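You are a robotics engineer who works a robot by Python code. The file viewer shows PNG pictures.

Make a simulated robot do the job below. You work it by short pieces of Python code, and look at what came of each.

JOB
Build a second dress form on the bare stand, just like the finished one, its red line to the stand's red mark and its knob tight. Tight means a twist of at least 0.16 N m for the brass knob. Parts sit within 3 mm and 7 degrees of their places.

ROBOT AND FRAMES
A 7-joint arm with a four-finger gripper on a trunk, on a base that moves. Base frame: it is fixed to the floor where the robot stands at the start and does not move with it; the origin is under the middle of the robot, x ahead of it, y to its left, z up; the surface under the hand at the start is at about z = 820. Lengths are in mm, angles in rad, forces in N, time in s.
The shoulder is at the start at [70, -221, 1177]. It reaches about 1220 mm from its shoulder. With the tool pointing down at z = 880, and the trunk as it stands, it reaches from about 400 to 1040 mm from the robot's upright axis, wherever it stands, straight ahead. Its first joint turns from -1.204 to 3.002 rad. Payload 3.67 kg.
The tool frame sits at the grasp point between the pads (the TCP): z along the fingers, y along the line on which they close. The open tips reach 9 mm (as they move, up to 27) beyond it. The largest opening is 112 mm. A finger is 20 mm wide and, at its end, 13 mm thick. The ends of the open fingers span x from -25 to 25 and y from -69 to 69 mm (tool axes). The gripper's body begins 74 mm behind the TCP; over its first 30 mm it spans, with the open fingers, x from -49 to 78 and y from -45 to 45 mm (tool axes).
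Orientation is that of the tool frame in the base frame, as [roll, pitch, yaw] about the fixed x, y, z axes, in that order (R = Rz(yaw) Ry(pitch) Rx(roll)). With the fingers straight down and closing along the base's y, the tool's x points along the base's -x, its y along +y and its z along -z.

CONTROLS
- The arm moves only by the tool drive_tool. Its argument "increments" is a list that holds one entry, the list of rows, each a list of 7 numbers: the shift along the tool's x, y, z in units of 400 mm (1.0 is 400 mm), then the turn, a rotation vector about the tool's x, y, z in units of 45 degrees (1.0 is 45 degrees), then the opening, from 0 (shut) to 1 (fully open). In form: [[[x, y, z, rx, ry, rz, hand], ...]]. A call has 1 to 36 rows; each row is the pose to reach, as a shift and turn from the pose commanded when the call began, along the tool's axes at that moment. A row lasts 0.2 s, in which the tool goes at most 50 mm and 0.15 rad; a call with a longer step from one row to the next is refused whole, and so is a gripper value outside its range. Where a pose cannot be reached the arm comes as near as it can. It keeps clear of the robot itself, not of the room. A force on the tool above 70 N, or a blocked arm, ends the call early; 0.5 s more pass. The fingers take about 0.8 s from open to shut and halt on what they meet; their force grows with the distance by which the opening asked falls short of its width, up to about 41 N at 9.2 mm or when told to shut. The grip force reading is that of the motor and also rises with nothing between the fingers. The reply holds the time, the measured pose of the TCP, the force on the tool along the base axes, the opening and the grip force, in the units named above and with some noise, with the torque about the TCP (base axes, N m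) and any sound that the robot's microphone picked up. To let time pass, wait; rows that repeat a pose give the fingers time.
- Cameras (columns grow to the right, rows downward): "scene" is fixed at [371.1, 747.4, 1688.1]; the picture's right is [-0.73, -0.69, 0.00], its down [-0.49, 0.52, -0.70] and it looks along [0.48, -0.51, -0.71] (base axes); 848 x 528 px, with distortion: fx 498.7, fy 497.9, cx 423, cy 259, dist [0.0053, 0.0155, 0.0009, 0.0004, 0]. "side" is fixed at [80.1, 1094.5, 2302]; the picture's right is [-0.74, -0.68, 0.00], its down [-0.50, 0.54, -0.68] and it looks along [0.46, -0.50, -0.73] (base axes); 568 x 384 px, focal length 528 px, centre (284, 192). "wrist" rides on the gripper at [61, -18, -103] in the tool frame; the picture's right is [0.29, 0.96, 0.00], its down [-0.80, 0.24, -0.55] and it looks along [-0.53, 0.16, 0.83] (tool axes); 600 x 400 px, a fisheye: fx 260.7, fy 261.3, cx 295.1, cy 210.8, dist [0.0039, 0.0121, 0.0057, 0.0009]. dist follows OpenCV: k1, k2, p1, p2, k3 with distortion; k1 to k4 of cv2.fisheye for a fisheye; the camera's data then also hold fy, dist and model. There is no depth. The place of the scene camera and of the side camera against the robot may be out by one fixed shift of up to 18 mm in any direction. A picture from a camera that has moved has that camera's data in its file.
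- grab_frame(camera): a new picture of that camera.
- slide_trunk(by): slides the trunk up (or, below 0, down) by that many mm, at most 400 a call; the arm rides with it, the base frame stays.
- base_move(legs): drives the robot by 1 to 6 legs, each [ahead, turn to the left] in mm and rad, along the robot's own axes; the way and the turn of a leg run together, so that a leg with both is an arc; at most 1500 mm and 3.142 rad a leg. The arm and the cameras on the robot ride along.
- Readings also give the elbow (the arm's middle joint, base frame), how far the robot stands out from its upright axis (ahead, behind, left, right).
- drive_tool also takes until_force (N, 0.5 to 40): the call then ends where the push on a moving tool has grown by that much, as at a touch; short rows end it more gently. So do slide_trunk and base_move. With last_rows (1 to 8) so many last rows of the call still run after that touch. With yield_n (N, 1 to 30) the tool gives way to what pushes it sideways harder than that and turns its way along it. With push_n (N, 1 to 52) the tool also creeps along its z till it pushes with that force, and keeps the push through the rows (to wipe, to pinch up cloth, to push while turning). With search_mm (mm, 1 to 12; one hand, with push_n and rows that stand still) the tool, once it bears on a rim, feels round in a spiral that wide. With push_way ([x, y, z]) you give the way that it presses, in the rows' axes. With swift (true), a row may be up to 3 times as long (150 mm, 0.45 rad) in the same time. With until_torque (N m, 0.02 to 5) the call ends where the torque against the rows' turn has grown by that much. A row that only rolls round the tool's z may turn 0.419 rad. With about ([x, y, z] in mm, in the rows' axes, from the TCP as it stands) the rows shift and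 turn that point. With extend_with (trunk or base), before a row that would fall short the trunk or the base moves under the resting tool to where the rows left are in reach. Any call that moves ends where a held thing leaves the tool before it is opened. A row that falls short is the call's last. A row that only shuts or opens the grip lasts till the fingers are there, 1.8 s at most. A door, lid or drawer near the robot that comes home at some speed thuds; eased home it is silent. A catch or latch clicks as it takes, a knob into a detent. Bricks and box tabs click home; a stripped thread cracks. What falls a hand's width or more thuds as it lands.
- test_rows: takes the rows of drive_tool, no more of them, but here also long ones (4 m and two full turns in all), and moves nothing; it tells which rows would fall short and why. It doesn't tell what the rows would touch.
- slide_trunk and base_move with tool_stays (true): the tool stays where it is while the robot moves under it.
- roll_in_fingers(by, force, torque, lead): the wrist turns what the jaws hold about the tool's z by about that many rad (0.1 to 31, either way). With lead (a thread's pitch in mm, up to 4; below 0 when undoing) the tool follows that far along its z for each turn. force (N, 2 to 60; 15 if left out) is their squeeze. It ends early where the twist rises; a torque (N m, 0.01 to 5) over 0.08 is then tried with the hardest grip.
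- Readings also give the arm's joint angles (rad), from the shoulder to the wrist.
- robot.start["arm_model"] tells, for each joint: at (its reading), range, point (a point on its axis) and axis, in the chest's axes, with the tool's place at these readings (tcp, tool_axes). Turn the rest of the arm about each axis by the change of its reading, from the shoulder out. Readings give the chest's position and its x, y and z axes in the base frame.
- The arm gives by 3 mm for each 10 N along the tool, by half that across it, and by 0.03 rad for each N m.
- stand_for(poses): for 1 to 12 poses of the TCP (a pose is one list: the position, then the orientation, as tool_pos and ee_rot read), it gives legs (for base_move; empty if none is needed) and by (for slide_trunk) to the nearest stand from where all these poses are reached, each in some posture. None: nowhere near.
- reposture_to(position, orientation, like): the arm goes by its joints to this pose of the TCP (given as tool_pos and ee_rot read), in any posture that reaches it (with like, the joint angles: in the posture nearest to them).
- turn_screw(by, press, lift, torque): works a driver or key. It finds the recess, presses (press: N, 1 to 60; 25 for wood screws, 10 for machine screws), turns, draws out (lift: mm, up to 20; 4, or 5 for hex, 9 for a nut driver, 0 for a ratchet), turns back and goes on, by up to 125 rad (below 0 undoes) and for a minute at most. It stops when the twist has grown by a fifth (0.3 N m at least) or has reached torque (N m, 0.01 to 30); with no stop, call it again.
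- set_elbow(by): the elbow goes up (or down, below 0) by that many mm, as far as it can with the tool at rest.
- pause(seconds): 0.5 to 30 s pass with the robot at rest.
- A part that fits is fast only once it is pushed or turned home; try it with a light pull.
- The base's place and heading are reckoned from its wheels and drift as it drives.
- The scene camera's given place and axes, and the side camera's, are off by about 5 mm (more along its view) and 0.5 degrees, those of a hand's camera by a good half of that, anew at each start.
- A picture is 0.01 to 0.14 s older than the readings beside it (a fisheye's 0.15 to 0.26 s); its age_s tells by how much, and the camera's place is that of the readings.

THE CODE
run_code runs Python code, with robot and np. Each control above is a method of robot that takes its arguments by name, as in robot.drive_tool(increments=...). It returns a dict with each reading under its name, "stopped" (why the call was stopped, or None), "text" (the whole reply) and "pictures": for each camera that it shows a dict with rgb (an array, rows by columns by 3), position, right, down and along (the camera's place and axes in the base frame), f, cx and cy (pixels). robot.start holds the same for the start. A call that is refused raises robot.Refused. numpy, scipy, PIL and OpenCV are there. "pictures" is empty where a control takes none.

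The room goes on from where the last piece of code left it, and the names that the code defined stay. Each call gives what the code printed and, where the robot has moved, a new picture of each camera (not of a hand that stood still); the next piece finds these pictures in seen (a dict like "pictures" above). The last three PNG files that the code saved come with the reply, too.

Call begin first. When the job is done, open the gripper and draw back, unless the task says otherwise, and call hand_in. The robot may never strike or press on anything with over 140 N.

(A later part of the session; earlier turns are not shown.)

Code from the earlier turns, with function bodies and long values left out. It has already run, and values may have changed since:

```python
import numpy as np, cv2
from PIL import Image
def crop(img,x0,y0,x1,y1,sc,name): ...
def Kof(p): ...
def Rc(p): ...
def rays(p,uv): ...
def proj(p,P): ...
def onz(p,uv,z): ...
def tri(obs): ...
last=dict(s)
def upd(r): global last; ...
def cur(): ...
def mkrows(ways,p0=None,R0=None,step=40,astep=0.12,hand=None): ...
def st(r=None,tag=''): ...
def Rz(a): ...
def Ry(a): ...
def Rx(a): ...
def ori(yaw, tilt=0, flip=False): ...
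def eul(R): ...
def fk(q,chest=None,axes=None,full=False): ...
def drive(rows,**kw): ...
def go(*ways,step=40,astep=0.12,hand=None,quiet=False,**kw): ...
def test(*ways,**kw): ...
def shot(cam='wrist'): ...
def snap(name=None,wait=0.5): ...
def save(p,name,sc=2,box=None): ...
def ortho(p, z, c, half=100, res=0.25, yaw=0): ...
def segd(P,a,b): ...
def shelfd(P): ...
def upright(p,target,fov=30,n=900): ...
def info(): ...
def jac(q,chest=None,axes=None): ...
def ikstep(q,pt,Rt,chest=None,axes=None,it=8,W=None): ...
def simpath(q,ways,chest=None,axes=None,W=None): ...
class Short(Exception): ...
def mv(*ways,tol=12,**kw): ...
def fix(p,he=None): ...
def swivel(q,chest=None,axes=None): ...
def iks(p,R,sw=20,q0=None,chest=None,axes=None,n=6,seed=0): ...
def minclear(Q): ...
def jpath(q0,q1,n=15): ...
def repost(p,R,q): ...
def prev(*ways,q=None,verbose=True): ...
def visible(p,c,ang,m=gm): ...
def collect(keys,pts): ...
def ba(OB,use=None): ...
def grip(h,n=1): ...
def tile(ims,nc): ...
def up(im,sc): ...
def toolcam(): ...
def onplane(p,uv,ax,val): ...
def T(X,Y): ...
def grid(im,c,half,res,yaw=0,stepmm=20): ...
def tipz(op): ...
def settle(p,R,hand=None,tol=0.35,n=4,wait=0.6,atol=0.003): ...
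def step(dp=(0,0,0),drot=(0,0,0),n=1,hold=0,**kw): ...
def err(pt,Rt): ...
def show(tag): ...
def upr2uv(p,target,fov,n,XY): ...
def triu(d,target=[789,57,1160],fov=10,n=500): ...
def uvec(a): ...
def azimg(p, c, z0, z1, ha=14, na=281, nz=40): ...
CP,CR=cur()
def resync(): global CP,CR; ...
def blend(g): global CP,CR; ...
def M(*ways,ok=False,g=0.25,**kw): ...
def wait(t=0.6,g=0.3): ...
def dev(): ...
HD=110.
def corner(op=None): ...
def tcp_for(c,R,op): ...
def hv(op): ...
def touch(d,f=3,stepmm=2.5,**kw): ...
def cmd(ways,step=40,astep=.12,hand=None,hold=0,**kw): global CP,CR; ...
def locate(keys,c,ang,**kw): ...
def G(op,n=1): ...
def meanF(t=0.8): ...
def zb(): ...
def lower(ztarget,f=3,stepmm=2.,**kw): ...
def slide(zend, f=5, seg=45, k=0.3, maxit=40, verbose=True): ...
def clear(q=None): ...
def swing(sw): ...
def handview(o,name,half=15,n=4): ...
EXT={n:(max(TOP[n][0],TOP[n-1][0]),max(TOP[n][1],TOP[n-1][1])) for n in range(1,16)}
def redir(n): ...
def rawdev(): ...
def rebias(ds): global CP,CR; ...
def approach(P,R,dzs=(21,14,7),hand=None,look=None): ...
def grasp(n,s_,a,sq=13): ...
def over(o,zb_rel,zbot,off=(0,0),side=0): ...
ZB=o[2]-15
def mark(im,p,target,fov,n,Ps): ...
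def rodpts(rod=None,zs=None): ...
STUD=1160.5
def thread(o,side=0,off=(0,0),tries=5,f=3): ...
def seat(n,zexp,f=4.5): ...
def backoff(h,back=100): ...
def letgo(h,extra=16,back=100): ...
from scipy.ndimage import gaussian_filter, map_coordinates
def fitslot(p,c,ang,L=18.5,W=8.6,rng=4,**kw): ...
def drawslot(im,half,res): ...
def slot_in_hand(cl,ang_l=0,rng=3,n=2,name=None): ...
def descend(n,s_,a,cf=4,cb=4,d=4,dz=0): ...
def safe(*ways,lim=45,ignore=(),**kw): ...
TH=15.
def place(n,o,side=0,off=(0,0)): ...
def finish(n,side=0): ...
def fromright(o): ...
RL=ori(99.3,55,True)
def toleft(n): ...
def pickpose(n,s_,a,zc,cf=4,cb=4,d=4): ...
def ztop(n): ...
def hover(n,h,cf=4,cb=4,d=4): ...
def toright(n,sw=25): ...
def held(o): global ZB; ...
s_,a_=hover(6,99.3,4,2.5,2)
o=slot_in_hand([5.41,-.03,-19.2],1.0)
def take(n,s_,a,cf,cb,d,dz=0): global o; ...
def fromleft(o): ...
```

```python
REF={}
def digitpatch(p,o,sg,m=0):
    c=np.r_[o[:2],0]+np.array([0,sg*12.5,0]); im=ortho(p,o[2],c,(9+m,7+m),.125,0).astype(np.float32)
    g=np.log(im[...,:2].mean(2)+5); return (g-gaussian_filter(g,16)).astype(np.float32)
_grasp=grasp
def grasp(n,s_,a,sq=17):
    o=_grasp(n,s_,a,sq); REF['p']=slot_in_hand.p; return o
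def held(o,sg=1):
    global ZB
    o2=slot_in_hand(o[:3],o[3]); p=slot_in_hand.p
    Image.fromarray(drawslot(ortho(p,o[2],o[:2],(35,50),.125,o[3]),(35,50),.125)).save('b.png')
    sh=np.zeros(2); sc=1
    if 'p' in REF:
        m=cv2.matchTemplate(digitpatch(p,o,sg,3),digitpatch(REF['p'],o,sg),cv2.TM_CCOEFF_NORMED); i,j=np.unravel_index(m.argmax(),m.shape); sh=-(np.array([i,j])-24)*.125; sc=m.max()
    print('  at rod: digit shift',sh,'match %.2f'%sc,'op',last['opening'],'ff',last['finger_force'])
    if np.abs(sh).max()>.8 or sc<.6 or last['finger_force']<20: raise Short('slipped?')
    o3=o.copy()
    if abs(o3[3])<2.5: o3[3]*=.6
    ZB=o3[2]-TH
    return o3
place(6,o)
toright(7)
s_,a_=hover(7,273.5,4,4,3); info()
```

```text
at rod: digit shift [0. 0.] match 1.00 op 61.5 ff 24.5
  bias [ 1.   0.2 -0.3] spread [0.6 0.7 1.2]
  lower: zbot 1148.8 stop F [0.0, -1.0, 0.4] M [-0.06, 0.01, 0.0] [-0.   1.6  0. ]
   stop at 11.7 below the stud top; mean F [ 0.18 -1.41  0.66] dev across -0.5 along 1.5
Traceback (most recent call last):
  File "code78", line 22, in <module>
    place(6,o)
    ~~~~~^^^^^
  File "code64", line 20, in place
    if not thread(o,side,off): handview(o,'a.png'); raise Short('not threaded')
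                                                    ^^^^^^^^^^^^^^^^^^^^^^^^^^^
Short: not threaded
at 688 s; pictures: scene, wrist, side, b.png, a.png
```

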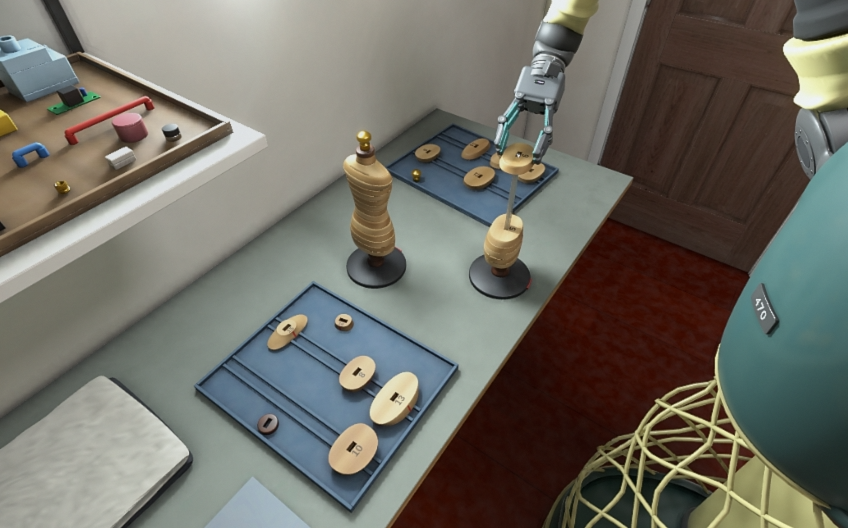

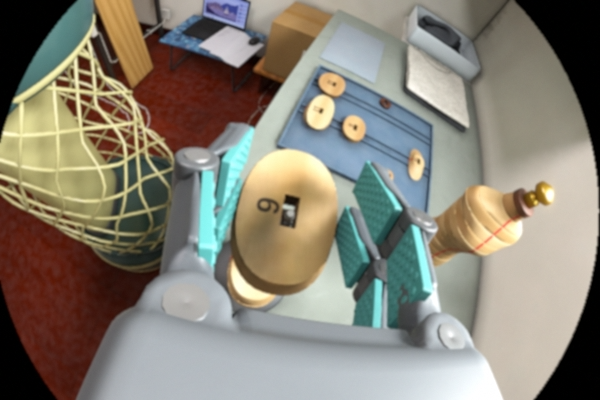

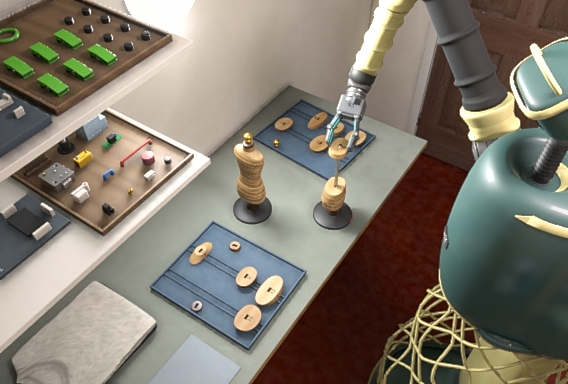

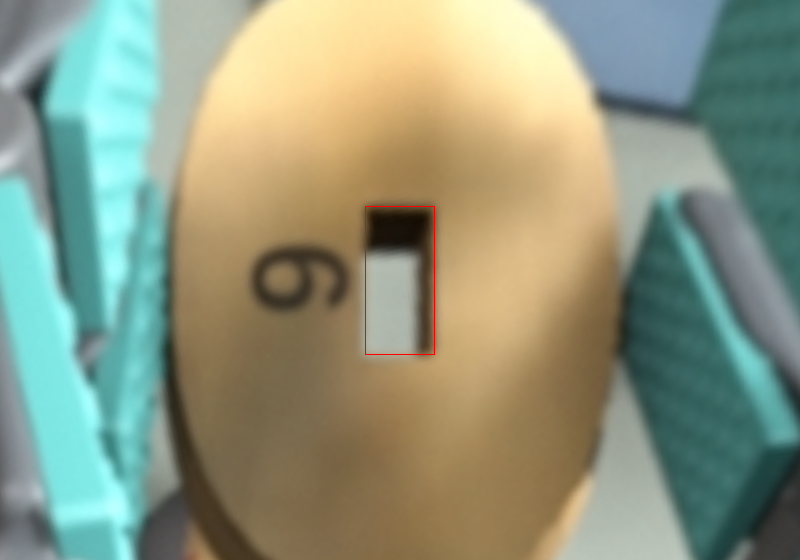

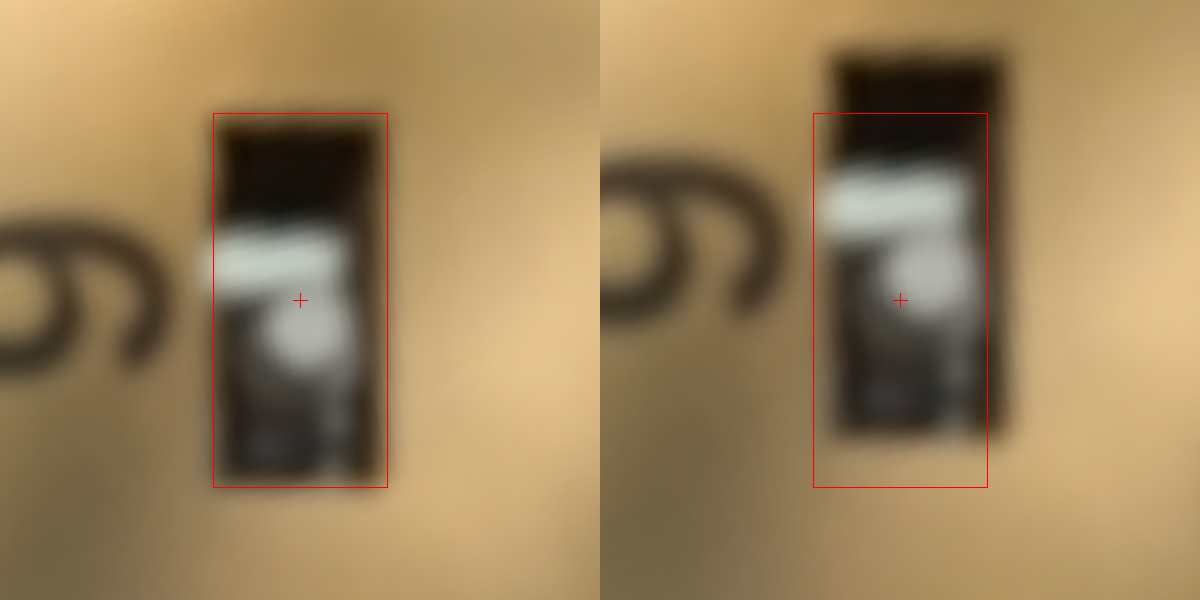

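```python
def push_on(tries=5,f=3):
    for k in range(tries):
        r=lower(STUD-32,f,2 if k==0 else 1.5)
        if not r['stopped']: return True
        F=meanF(.5); z=zb(); d=rawdev()[0]; ac=uvec(HD+90); al=uvec(HD)
        print('   stop at %.1f below the stud top; mean F'%(STUD-z),F,'dev across %.1f along %.1f'%(d@ac,d@al))
        if STUD-z<=10.5: return False
        dd=np.r_[F[:2]*.35,0]; n=np.linalg.norm(dd)
        if n>.9: dd*=.9/n
        if n>.15: M((CP+dd,CR),g=0)
        f=4.5
    return False
def thread(o,side=0,off=(0,0)):
    P,R=over(o,ZB,STUD+5,off,side)
    approach(P,R,(21,14,7,0))
    M((P,R),g=0)
    return push_on()
M((CP+.5*uvec(20)-.4*uvec(110),CR),g=0)
if push_on(f=4.5):
    finish(6)
    toright(7)
    s_,a_=hover(7,273.5,4,4,3); info()
```

```text
lower: zbot 1127.8 free F [0.8, -0.3, 0.0] M [-0.02, 0.01, 0.04] [-0.8  0.4 -0.7]
  slide forces [[-2.2, 0.9, 0.2], [0.9, -0.2, -0.8], [-0.6, -3.4, 1.1], [0.1, -1.0, -0.4], [0.6, -0.9, 0.2]]
  lower: zbot 977.5 stop F [0.1, -0.8, 1.1] M [-0.04, -0.02, -0.01] [-0.3  1.9  0. ]
   seated 6 at 977.5 (expected 976.4) mean F [ 0.5  -0.17  1.51]
   opened 77.1 [0.9, 0.4, -0.7]
 prev: end [ 2.085  0.523 -0.59   1.293 -0.004 -1.666 -0.352] sw -16 margin [0.55 0.92 1.81 0.49 1.94 0.34 2.65] min|q6| 1.23 {'rod': 141, 'fin': 215, 'shelf': 469, 'table': 246}
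   {'rod': 268, 'fin': 309, 'shelf': 468, 'table': 272} elbow [843.3, -55.2, 1528.7] q [2.091, 0.518, -0.593, 1.297, -0.003, -1.67, -0.351] chest [176.1, 88.1, 1334.5]
 swing -16 -> 25 tool strays 11.0 low 1075.0 {'rod': 268, 'fin': 309, 'shelf': 468, 'table': 258}
  now sw 23 (array([-0.4,  0.8, -0.2]), array([-2.,  4.,  2.]))
 prev: end [ 2.127  0.747 -0.198  1.602 -1.581 -1.106 -0.455] sw 11 margin [0.72 1.15 2.37 0.91 1.28 0.24 2.54] min|q6| 1.11 {'rod': 208, 'fin': 224, 'shelf': 539, 'table': 146}
   {'rod': 204, 'fin': 235, 'shelf': 547, 'table': 138} elbow [840.5, -155.4, 1503.9] q [2.131, 0.742, -0.204, 1.602, -1.569, -1.101, -0.461] chest [177.7, 86.8, 1332.5]
  bias [ 1.6  0.3 -1. ] spread [0.1 1.1 0.3]
   slot [1076.2 -301.5  848.8] ang 273.9 minside 1.2 score 134
   slot [1075.8 -302.8  848.8] ang 274.6 minside 1.1 score 132
   slot [1076.5 -300.7  848.8] ang 274.2 minside 1.3 score 135
   opening 66.8 asked 67.4
   {'rod': 192, 'fin': 234, 'shelf': 544, 'table': 79} elbow [857.5, -144.9, 1452.8] q [1.976, 0.749, -0.131, 1.515, -1.569, -1.068, -0.429] chest [177.3, 88.5, 1336.8]
at 723 s; pictures: scene, wrist, side, c.png, a.png
```

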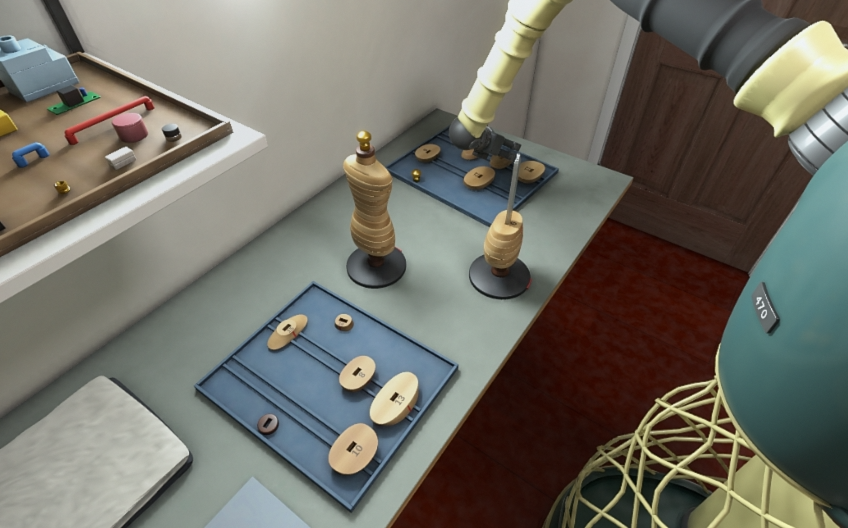

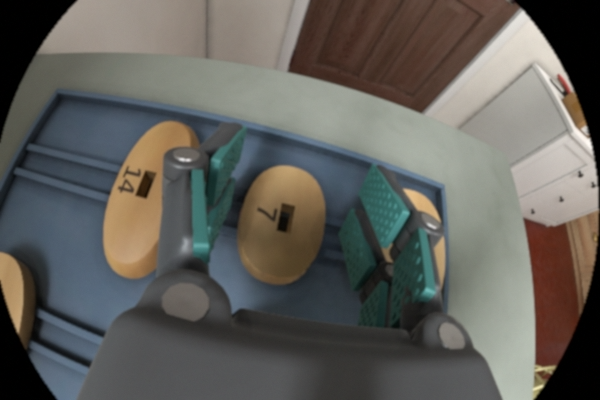

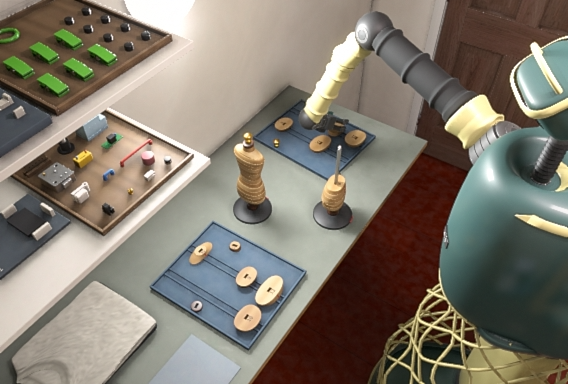

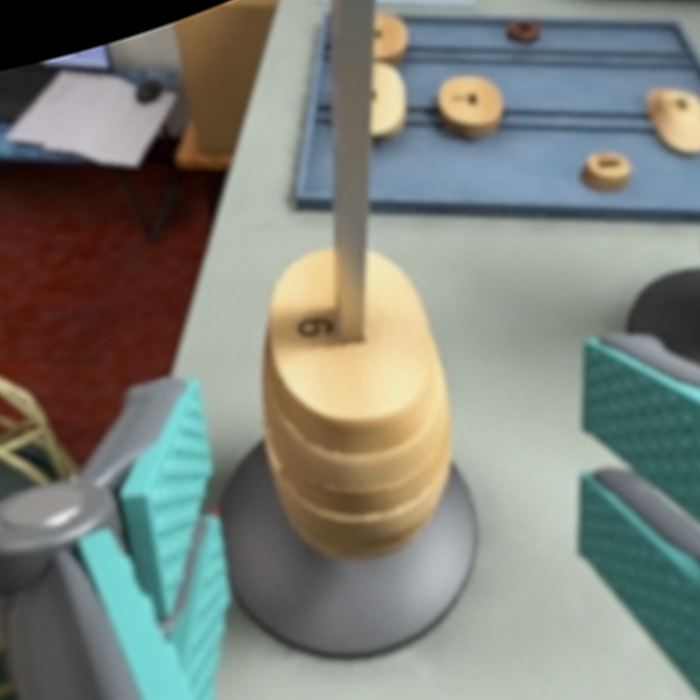

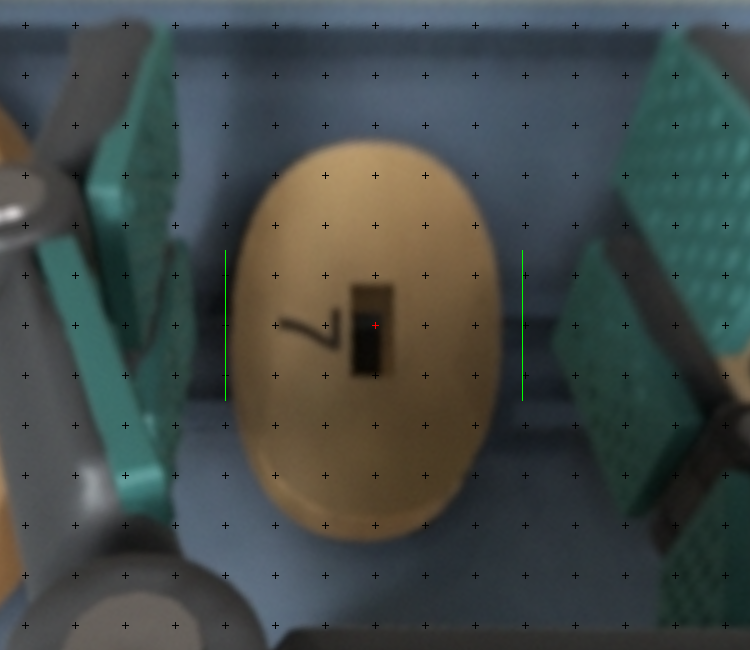

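```python
take(7,s_,a_,4,4,3)
fromright(o); place(7,o)
toleft(8)
s_,a_=hover(8,99.3,4,4,5); info()
```

```text
down: corner [1077.2 -297.7  835.4] free [-0.4, -0.1, -0.4] (array([ 0.3, -0.3,  0.2]), array([-1., -2.,  3.]))
  before [  8.208  -0.962 -19.957   0.414   1.872 156.35 ]
  gripped [  8.773  -1.169 -19.957   0.435   1.637 147.37 ] op 55.5 ff 40.8 F [0.   0.22 0.45]
  lifted [  8.832  -1.118 -19.957   0.317   1.412 137.463] op 55.5 ff 40.6 F [ 0.2   0.2  -0.44]
 prev: end [ 2.275  0.886 -0.154  1.298 -0.481 -1.769  0.062] sw 22 margin [0.69 1.13 2.31 0.84 1.28 0.24 2.53] min|q6| 1.09 {'rod': 197, 'fin': 228, 'shelf': 541, 'table': 109}
   {'rod': 305, 'fin': 310, 'shelf': 630, 'table': 271} elbow [809.6, -234.7, 1521.8] q [2.29, 0.88, -0.161, 1.314, -0.485, -1.763, 0.063] chest [179.5, 85.3, 1334.1]
 swing 22 -> -12 tool strays 8.0 low 1077.0 {'rod': 276, 'fin': 310, 'shelf': 490, 'table': 262}
  now sw -11 (array([0.6, 2. , 1.2]), array([-0.,  0.,  5.]))
 prev: end [ 2.7    0.229 -0.712  2.233  0.973 -1.287  0.337] sw -7 margin [0.27 0.63 1.77 0.28 1.89 0.31 2.66] min|q6| 1.29 {'rod': 99, 'fin': 191, 'shelf': 366, 'table': 280}
   {'rod': 99, 'fin': 192, 'shelf': 365, 'table': 419} elbow [636.2, -33.3, 1772.7] q [2.697, 0.222, -0.714, 2.234, 0.977, -1.293, 0.337] chest [177.6, 87.9, 1335.3]
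  at rod: digit shift [0. 0.] match 0.97 op 55.5 ff 40.7
  bias [-0.3  0.3  0.1] spread [1.  0.6 0.6]
  lower: zbot 1140.5 stop F [0.0, 2.2, 0.2] M [0.06, 0.03, 0.02] [-0.4  0.5  0. ]
   stop at 19.9 below the stud top; mean F [-0.25  2.71 -0.97] dev across 0.3 along 0.5
  lower: zbot 1129.1 free F [-1.3, 0.4, -0.3] M [0.0, 0.06, 0.0] [0.2 0.5 0.6]
  slide forces [[0.1, -1.0, -0.4], [0.6, -0.9, 0.2], [-0.7, 1.6, -0.7], [0.3, 0.0, -0.6], [0.6, -1.2, 0.2]]
  lower: zbot 991.2 stop F [-1.8, 0.2, 2.3] M [0.06, 0.03, 0.03] [ 0.3 -0.8  0. ]
   seated 7 at 991.2 (expected 992.5) mean F [-1.2   1.25  2.16]
   opened 71.3 [-0.2, 0.1, -0.4]
 prev: end [ 2.042 -0.105 -0.087  1.859  1.927 -0.998  0.263] sw -7 margin [0.29 0.26 1.7  0.18 0.92 0.59 2.55] min|q6| 0.98 {'rod': 64, 'fin': 71, 'shelf': 125, 'table': 158}
   {'rod': 127, 'fin': 64, 'shelf': 171, 'table': 140} elbow [719.5, 257.9, 1537.6] q [2.046, -0.112, -0.091, 1.862, 1.925, -1.004, 0.267] chest [174.5, 89.1, 1335.4]
  bias [-0.8  0.1  0.1] spread [0.2 0.6 0.9]
   slot [827.1 472.8 848.8] ang 100.5 minside 1.2 score 133
   slot [827.1 473.7 848.8] ang 100.2 minside 1.4 score 144
   slot [826.8 473.1 848.8] ang 100.1 minside 1.6 score 155
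   opening 67.3 asked 66.5
   {'rod': 113, 'fin': 64, 'shelf': 176, 'table': 79} elbow [740.3, 267.4, 1488.8] q [1.936, -0.103, -0.089, 1.801, 1.963, -1.009, 0.206] chest [176.2, 88.0, 1334.4]
at 780 s; pictures: scene, wrist, side, b.png, c.png, a.png
```

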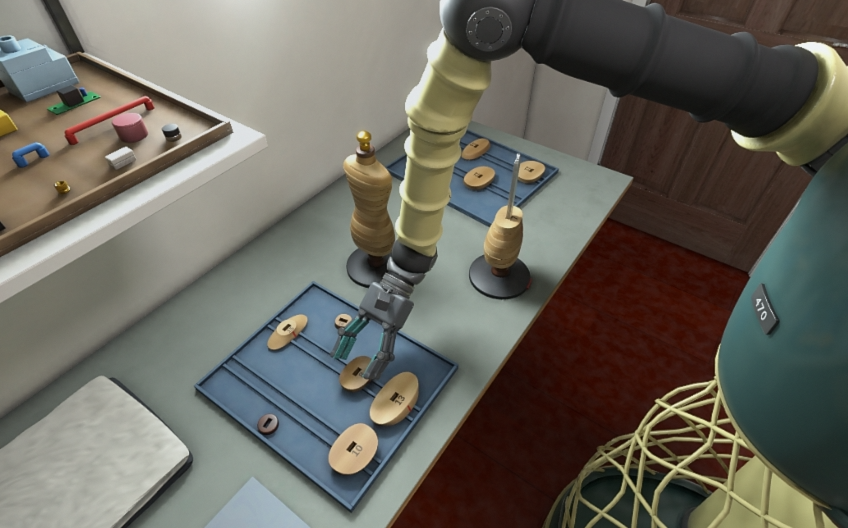

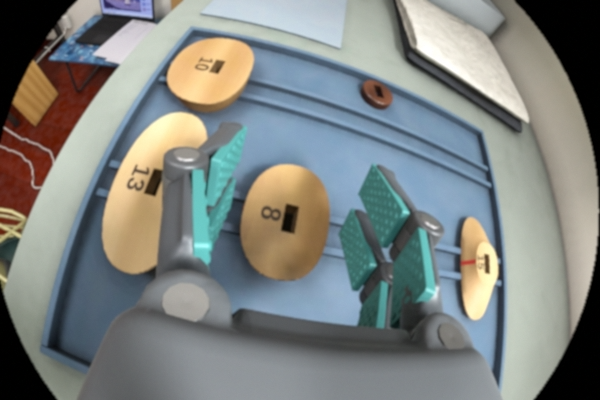

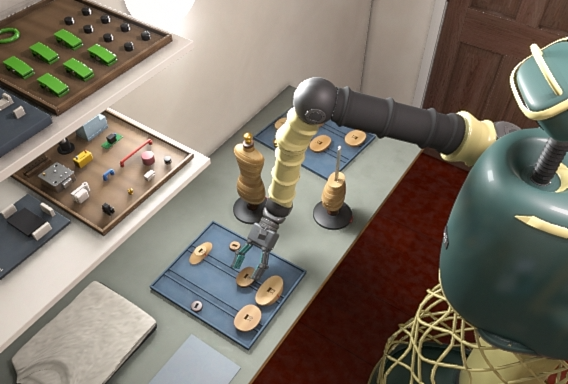

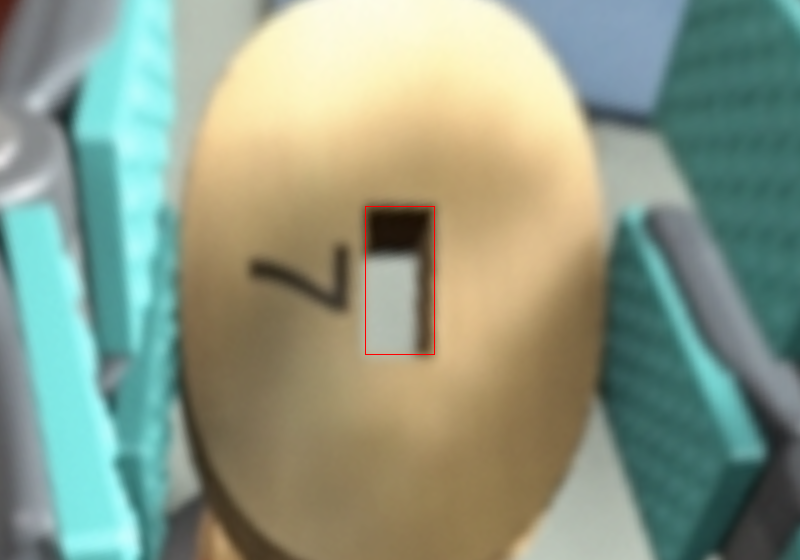

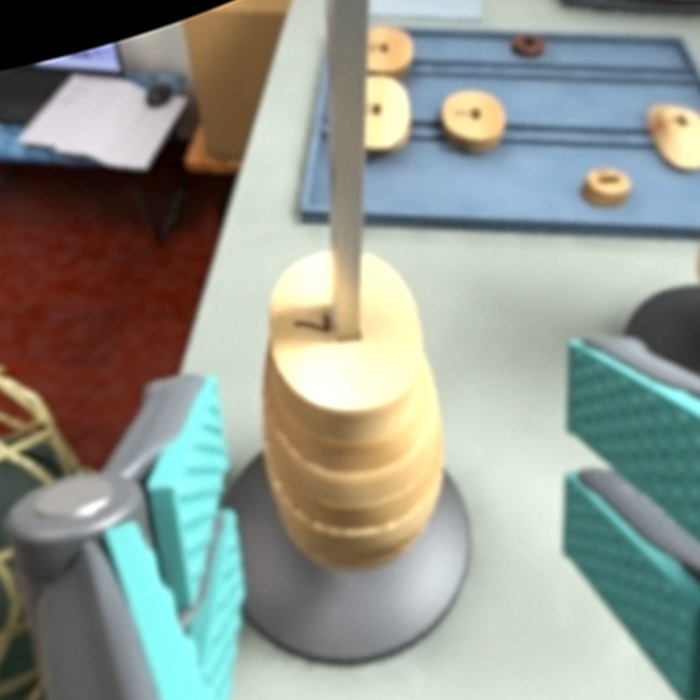

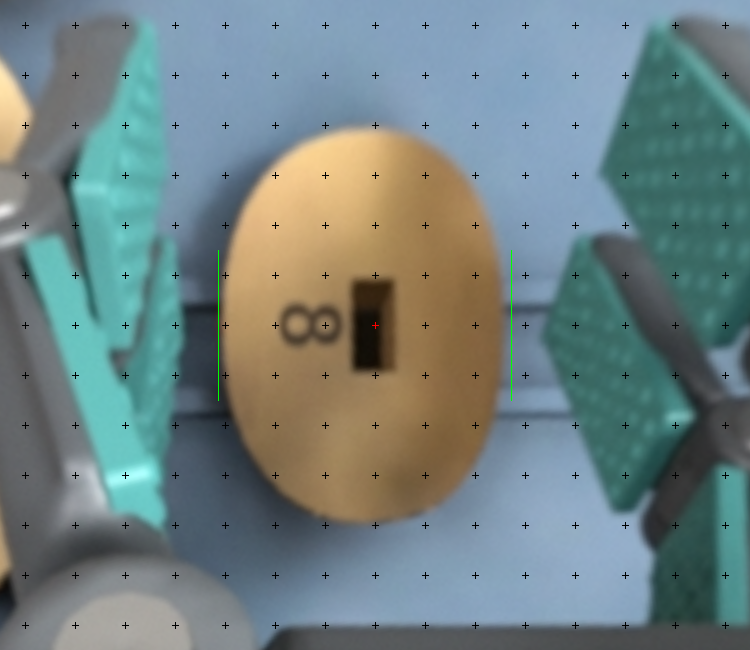

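```python
take(8,s_,a_,4,4,5)
fromleft(o); place(8,o)
toright(9)
s_,a_=hover(9,273.5,3,4,5); info()
```

```text
down: corner [826.8 466.2 836.8] free [0.3, -0.1, 0.8] (array([ 1.3, -0.2,  1.5]), array([-1., -0.,  6.]))
  before [ 11.04   -0.937 -20.03    0.655   2.625 184.504]
  gripped [ 11.492  -2.245 -20.03    0.655   1.914 173.165] op 55.7 ff 40.6 F [0.04 0.39 1.04]
  lifted [ 11.426  -2.191 -20.03    0.529   1.558 157.766] op 55.7 ff 41.1 F [-0.23 -0.28 -0.13]
 prev: end [ 2.675  0.212 -0.728  2.229  0.99  -1.314  0.316] sw -9 margin [0.29 0.28 1.84 0.21 0.92 0.69 2.54] min|q6| 0.99 {'rod': 68, 'fin': 63, 'shelf': 121, 'table': 109}
   {'rod': 102, 'fin': 194, 'shelf': 369, 'table': 419} elbow [637.4, -18.8, 1773.4] q [2.677, 0.204, -0.737, 2.234, 0.993, -1.323, 0.316] chest [177.4, 88.2, 1335.2]
  at rod: digit shift [0. 0.] match 0.97 op 55.7 ff 40.7
  bias [ 0.1 -0.3  1.5] spread [0.8 0.8 0.4]
  lower: zbot 1153.3 stop F [-0.7, 0.4, 1.4] M [0.05, 0.02, 0.02] [1.8 0.5 0. ]
   stop at 7.2 below the stud top; mean F [-0.28  0.64  1.17] dev across -1.9 along -0.3
Traceback (most recent call last):
  File "code81", line 3, in <module>
    fromleft(o); place(8,o)
                 ~~~~~^^^^^
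  File "code64", line 20, in place
    if not thread(o,side,off): handview(o,'a.png'); raise Short('not threaded')
                                                    ^^^^^^^^^^^^^^^^^^^^^^^^^^^
Short: not threaded
at 800 s; pictures: scene, wrist, side, b.png, a.png
```

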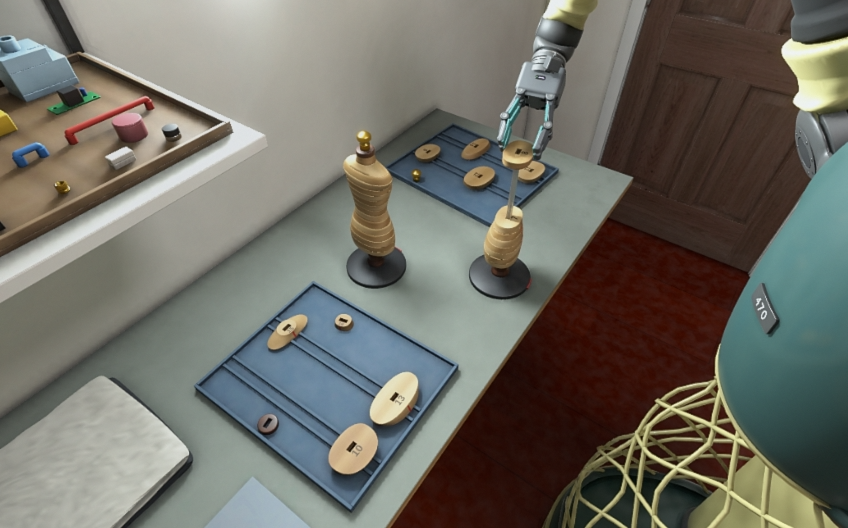

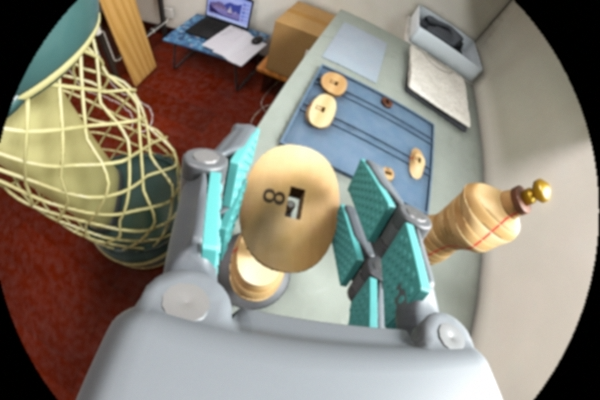

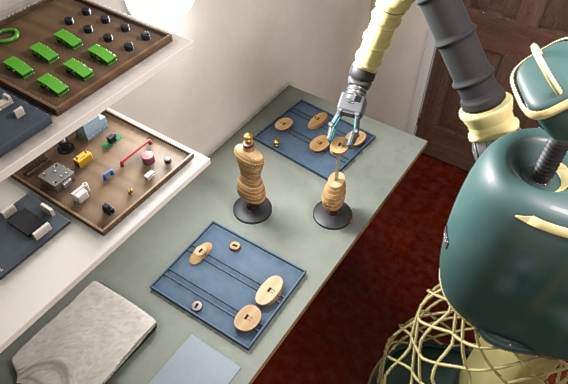

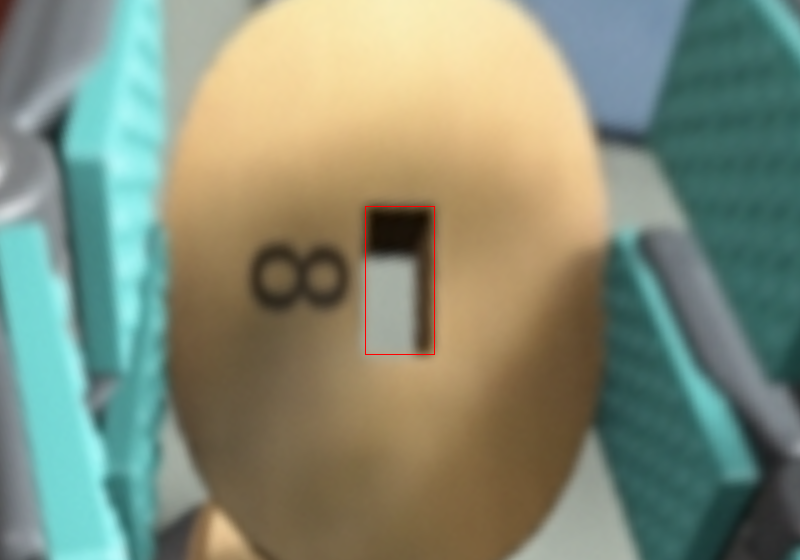

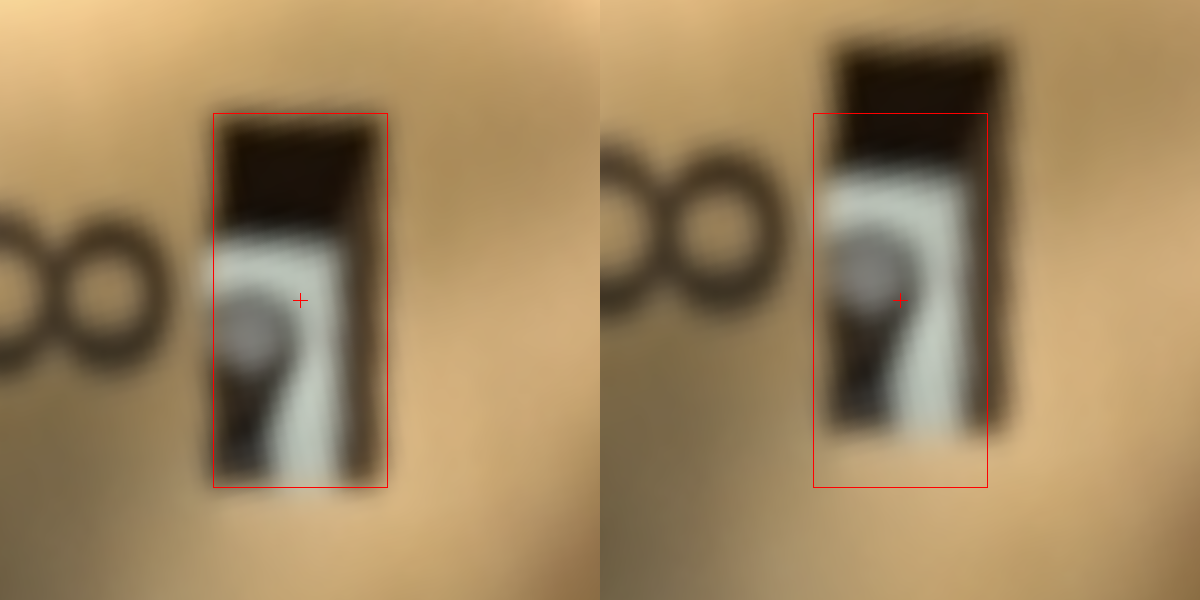

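```python
M((CP+1.3*uvec(200)+.6*uvec(110)+[0,0,2],CR),g=0); wait(.5,0)
if push_on():
    finish(8)
    toright(9)
    s_,a_=hover(9,273.5,3,4,5); info()
else: handview(o,'a.png')
```

```text
lower: zbot 1126.7 free F [0.1, 2.4, 1.0] M [0.04, -0.02, 0.02] [ 2.2 -0.1 -1.8]
  slide forces [[0.3, 0.0, -0.6], [0.6, -1.2, 0.2], [-0.6, 1.0, -0.8], [0.1, 0.2, -0.9], [0.6, 2.6, 0.3]]
  lower: zbot 1007.4 stop F [0.8, -0.3, 2.5] M [0.05, -0.03, 0.0] [ 0.3 -1.8  0. ]
   seated 8 at 1007.4 (expected 1006.2) mean F [ 0.5  -0.63  2.23]
   opened 71.5 [-0.6, -0.1, 0.6]
 prev: end [ 2.071  0.508 -0.612  1.292  0.021 -1.666 -0.374] sw -18 margin [0.54 0.89 1.76 0.47 1.93 0.33 2.63] min|q6| 1.29 {'rod': 143, 'fin': 218, 'shelf': 460, 'table': 268}
   {'rod': 263, 'fin': 311, 'shelf': 464, 'table': 268} elbow [847.2, -55.5, 1523.1] q [2.073, 0.515, -0.6, 1.285, 0.005, -1.669, -0.367] chest [176.3, 88.4, 1335.5]
 swing -17 -> 25 tool strays 12.0 low 1072.0 {'rod': 263, 'fin': 311, 'shelf': 464, 'table': 255}
  now sw 22 (array([ 0.2,  0.2, -0.4]), array([2., 0., 1.]))
 prev: end [ 1.78   0.582  0.043  0.968 -1.258 -1.239 -0.84 ] sw 9 margin [0.74 0.98 2.45 0.93 1.6  0.24 2.16] min|q6| 1.24 {'rod': 176, 'fin': 160, 'shelf': 445, 'table': 146}
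   {'rod': 165, 'fin': 153, 'shelf': 440, 'table': 136} elbow [875.6, -44.7, 1386.9] q [1.778, 0.579, 0.042, 0.963, -1.248, -1.241, -0.85] chest [175.9, 87.8, 1333.0]
  bias [2.4 0.4 0.4] spread [1.5 0.2 0.3]
   slot [1255.  -170.8  848.8] ang 274.2 minside 1.5 score 132
   slot [1255.1 -171.1  848.8] ang 274.0 minside 1.7 score 136
   slot [1253.  -170.3  848.8] ang 273.7 minside 2.0 score 143
   opening 73.4 asked 73.4
   {'rod': 113, 'fin': 136, 'shelf': 432, 'table': 79} elbow [880.3, -30.0, 1321.8] q [1.634, 0.557, 0.07, 0.824, -1.201, -1.22, -0.869] chest [176.9, 88.5, 1333.6]
at 833 s; pictures: scene, wrist, side, c.png, a.png
```

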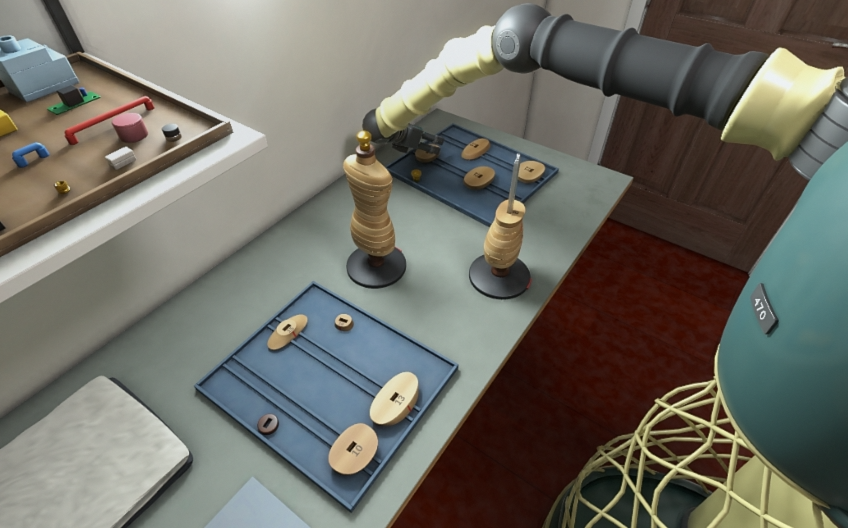

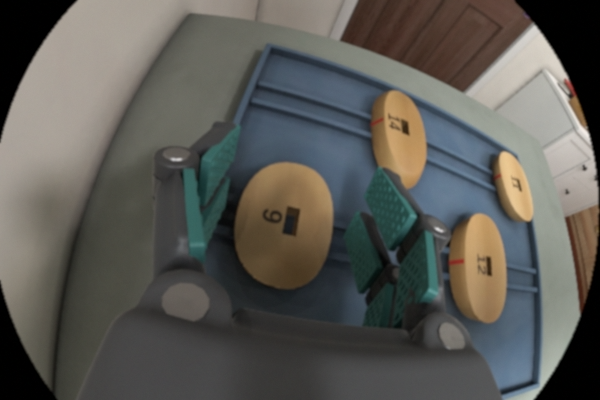

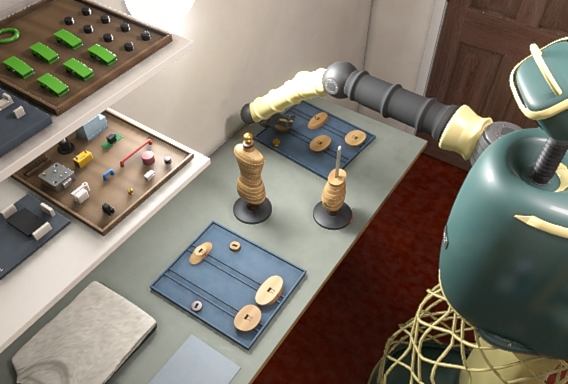

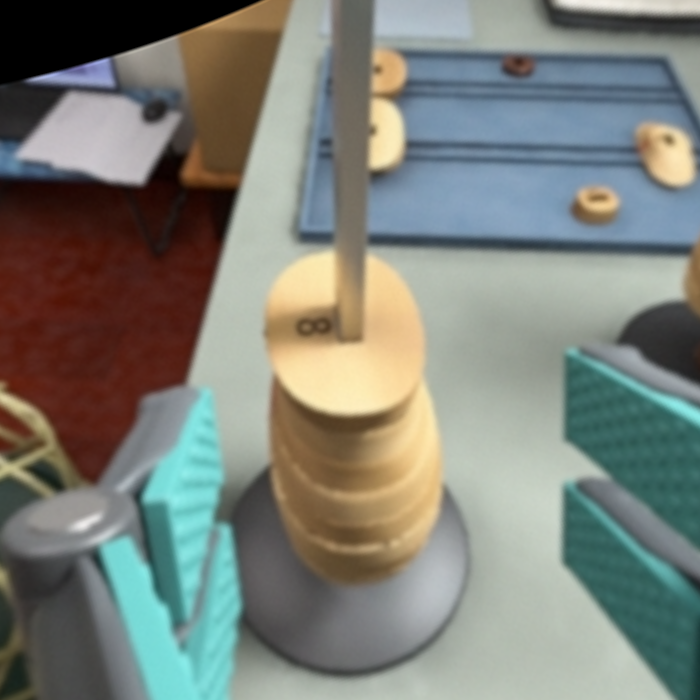

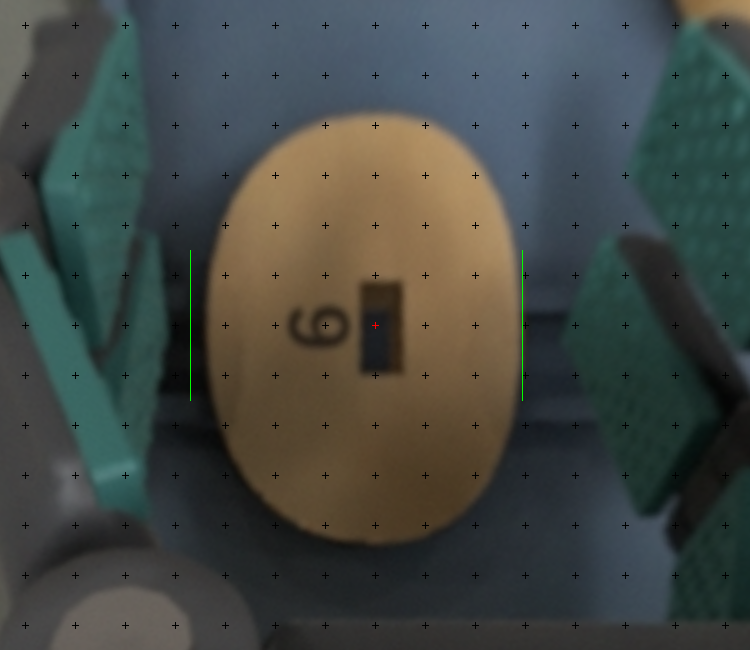

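```python
take(9,s_,a_,3,4,6)
fromright(o); place(9,o)
toleft(10)
s_,a_=hover(10,99.3,3,4,6); info()
```

```text
down: corner [1255.  -162.7  837.5] free [-0.1, -0.3, 0.6] (array([-2.8,  0.4,  2.2]), array([-0., -0.,  2.]))
  before [ 10.532  -1.724 -19.322   0.099   2.422 162.29 ]
  gripped [ 11.591  -3.804 -19.322  -0.057   2.125 151.523] op 61.9 ff 40.8 F [-0.42  0.18  0.13]
  lifted [ 11.529  -3.767 -19.322  -0.069   1.708 141.354] op 61.9 ff 40.7 F [-0.36 -0.14  0.41]
 prev: end [ 2.255  0.909 -0.116  1.287 -0.504 -1.771  0.078] sw 24 margin [0.71 0.97 2.45 0.87 1.59 0.23 2.16] min|q6| 1.22 {'rod': 145, 'fin': 144, 'shelf': 436, 'table': 109}
   {'rod': 294, 'fin': 312, 'shelf': 633, 'table': 266} elbow [808.8, -247.3, 1515.8] q [2.272, 0.915, -0.124, 1.306, -0.51, -1.763, 0.082] chest [177.9, 86.5, 1342.1]
 swing 24 -> -12 tool strays 11.0 low 1073.0 {'rod': 279, 'fin': 311, 'shelf': 491, 'table': 257}
  now sw -11 (array([0.3, 0.3, 0.1]), array([-4.,  1.,  1.]))
 prev: end [ 2.691  0.248 -0.71   2.23   0.963 -1.276  0.324] sw -6 margin [0.28 0.65 1.77 0.28 1.9  0.32 2.68] min|q6| 1.28 {'rod': 100, 'fin': 194, 'shelf': 369, 'table': 279}
   {'rod': 98, 'fin': 194, 'shelf': 366, 'table': 418} elbow [644.1, -38.7, 1780.3] q [2.688, 0.237, -0.707, 2.236, 0.969, -1.281, 0.323] chest [177.0, 88.0, 1342.7]
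  at rod: digit shift [0. 0.] match 0.98 op 61.9 ff 40.8
  bias [-0.7 -0.5  0.3] spread [0.7 0.4 0.9]
  lower: zbot 1142.4 stop F [-1.6, 0.0, 0.1] M [0.03, 0.1, 0.03] [-1.2  0.6  0. ]
   stop at 18.2 below the stud top; mean F [-1.74  0.53 -0.32] dev across 0.9 along 1.0
  lower: zbot 1128.8 free F [-1.5, 0.1, 0.0] M [0.04, 0.05, 0.0] [0.4 0.1 0.3]
  slide forces [[0.1, 0.2, -0.9], [0.6, 2.6, 0.3], [-2.6, 1.4, 0.7], [0.2, 0.3, -0.3], [0.8, -1.2, -0.2]]
  lower: zbot 1022.0 stop F [0.3, 0.5, 1.9] M [-0.07, 0.03, 0.0] [ 1.6 -0.2  0. ]
   seated 9 at 1021.9 (expected 1022.4) mean F [ 0.02 -0.3   1.7 ]
   opened 77.8 [0.5, -0.3, -0.5]
 prev: end [ 2.055 -0.274  0.072  1.877  2.168 -0.911  0.204] sw -3 margin [0.3  0.13 1.7  0.16 0.69 0.61 2.62] min|q6| 0.91 {'rod': 64, 'fin': 143, 'shelf': 169, 'table': 153}
   {'rod': 222, 'fin': 199, 'shelf': 167, 'table': 142} elbow [696.2, 286.9, 1544.9] q [2.049, -0.168, 0.159, 1.871, 2.14, -0.81, 0.133] chest [176.9, 88.2, 1343.4]
  bias [0.9 2.1 0.7] spread [0.6 0.8 1.7]
   slot [719.5 576.8 848.8] ang 100.6 minside 1.7 score 147
   slot [720.6 578.3 848.8] ang 100.7 minside 1.5 score 150
   slot [719.2 577.2 848.8] ang 100.4 minside 1.8 score 161
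   opening 80.3 asked 80.5
   {'rod': 207, 'fin': 203, 'shelf': 175, 'table': 77} elbow [716.5, 300.1, 1487.6] q [1.927, -0.161, 0.154, 1.819, 2.183, -0.831, 0.042] chest [177.2, 88.1, 1342.5]
at 888 s; pictures: scene, wrist, side, b.png, c.png, a.png
```

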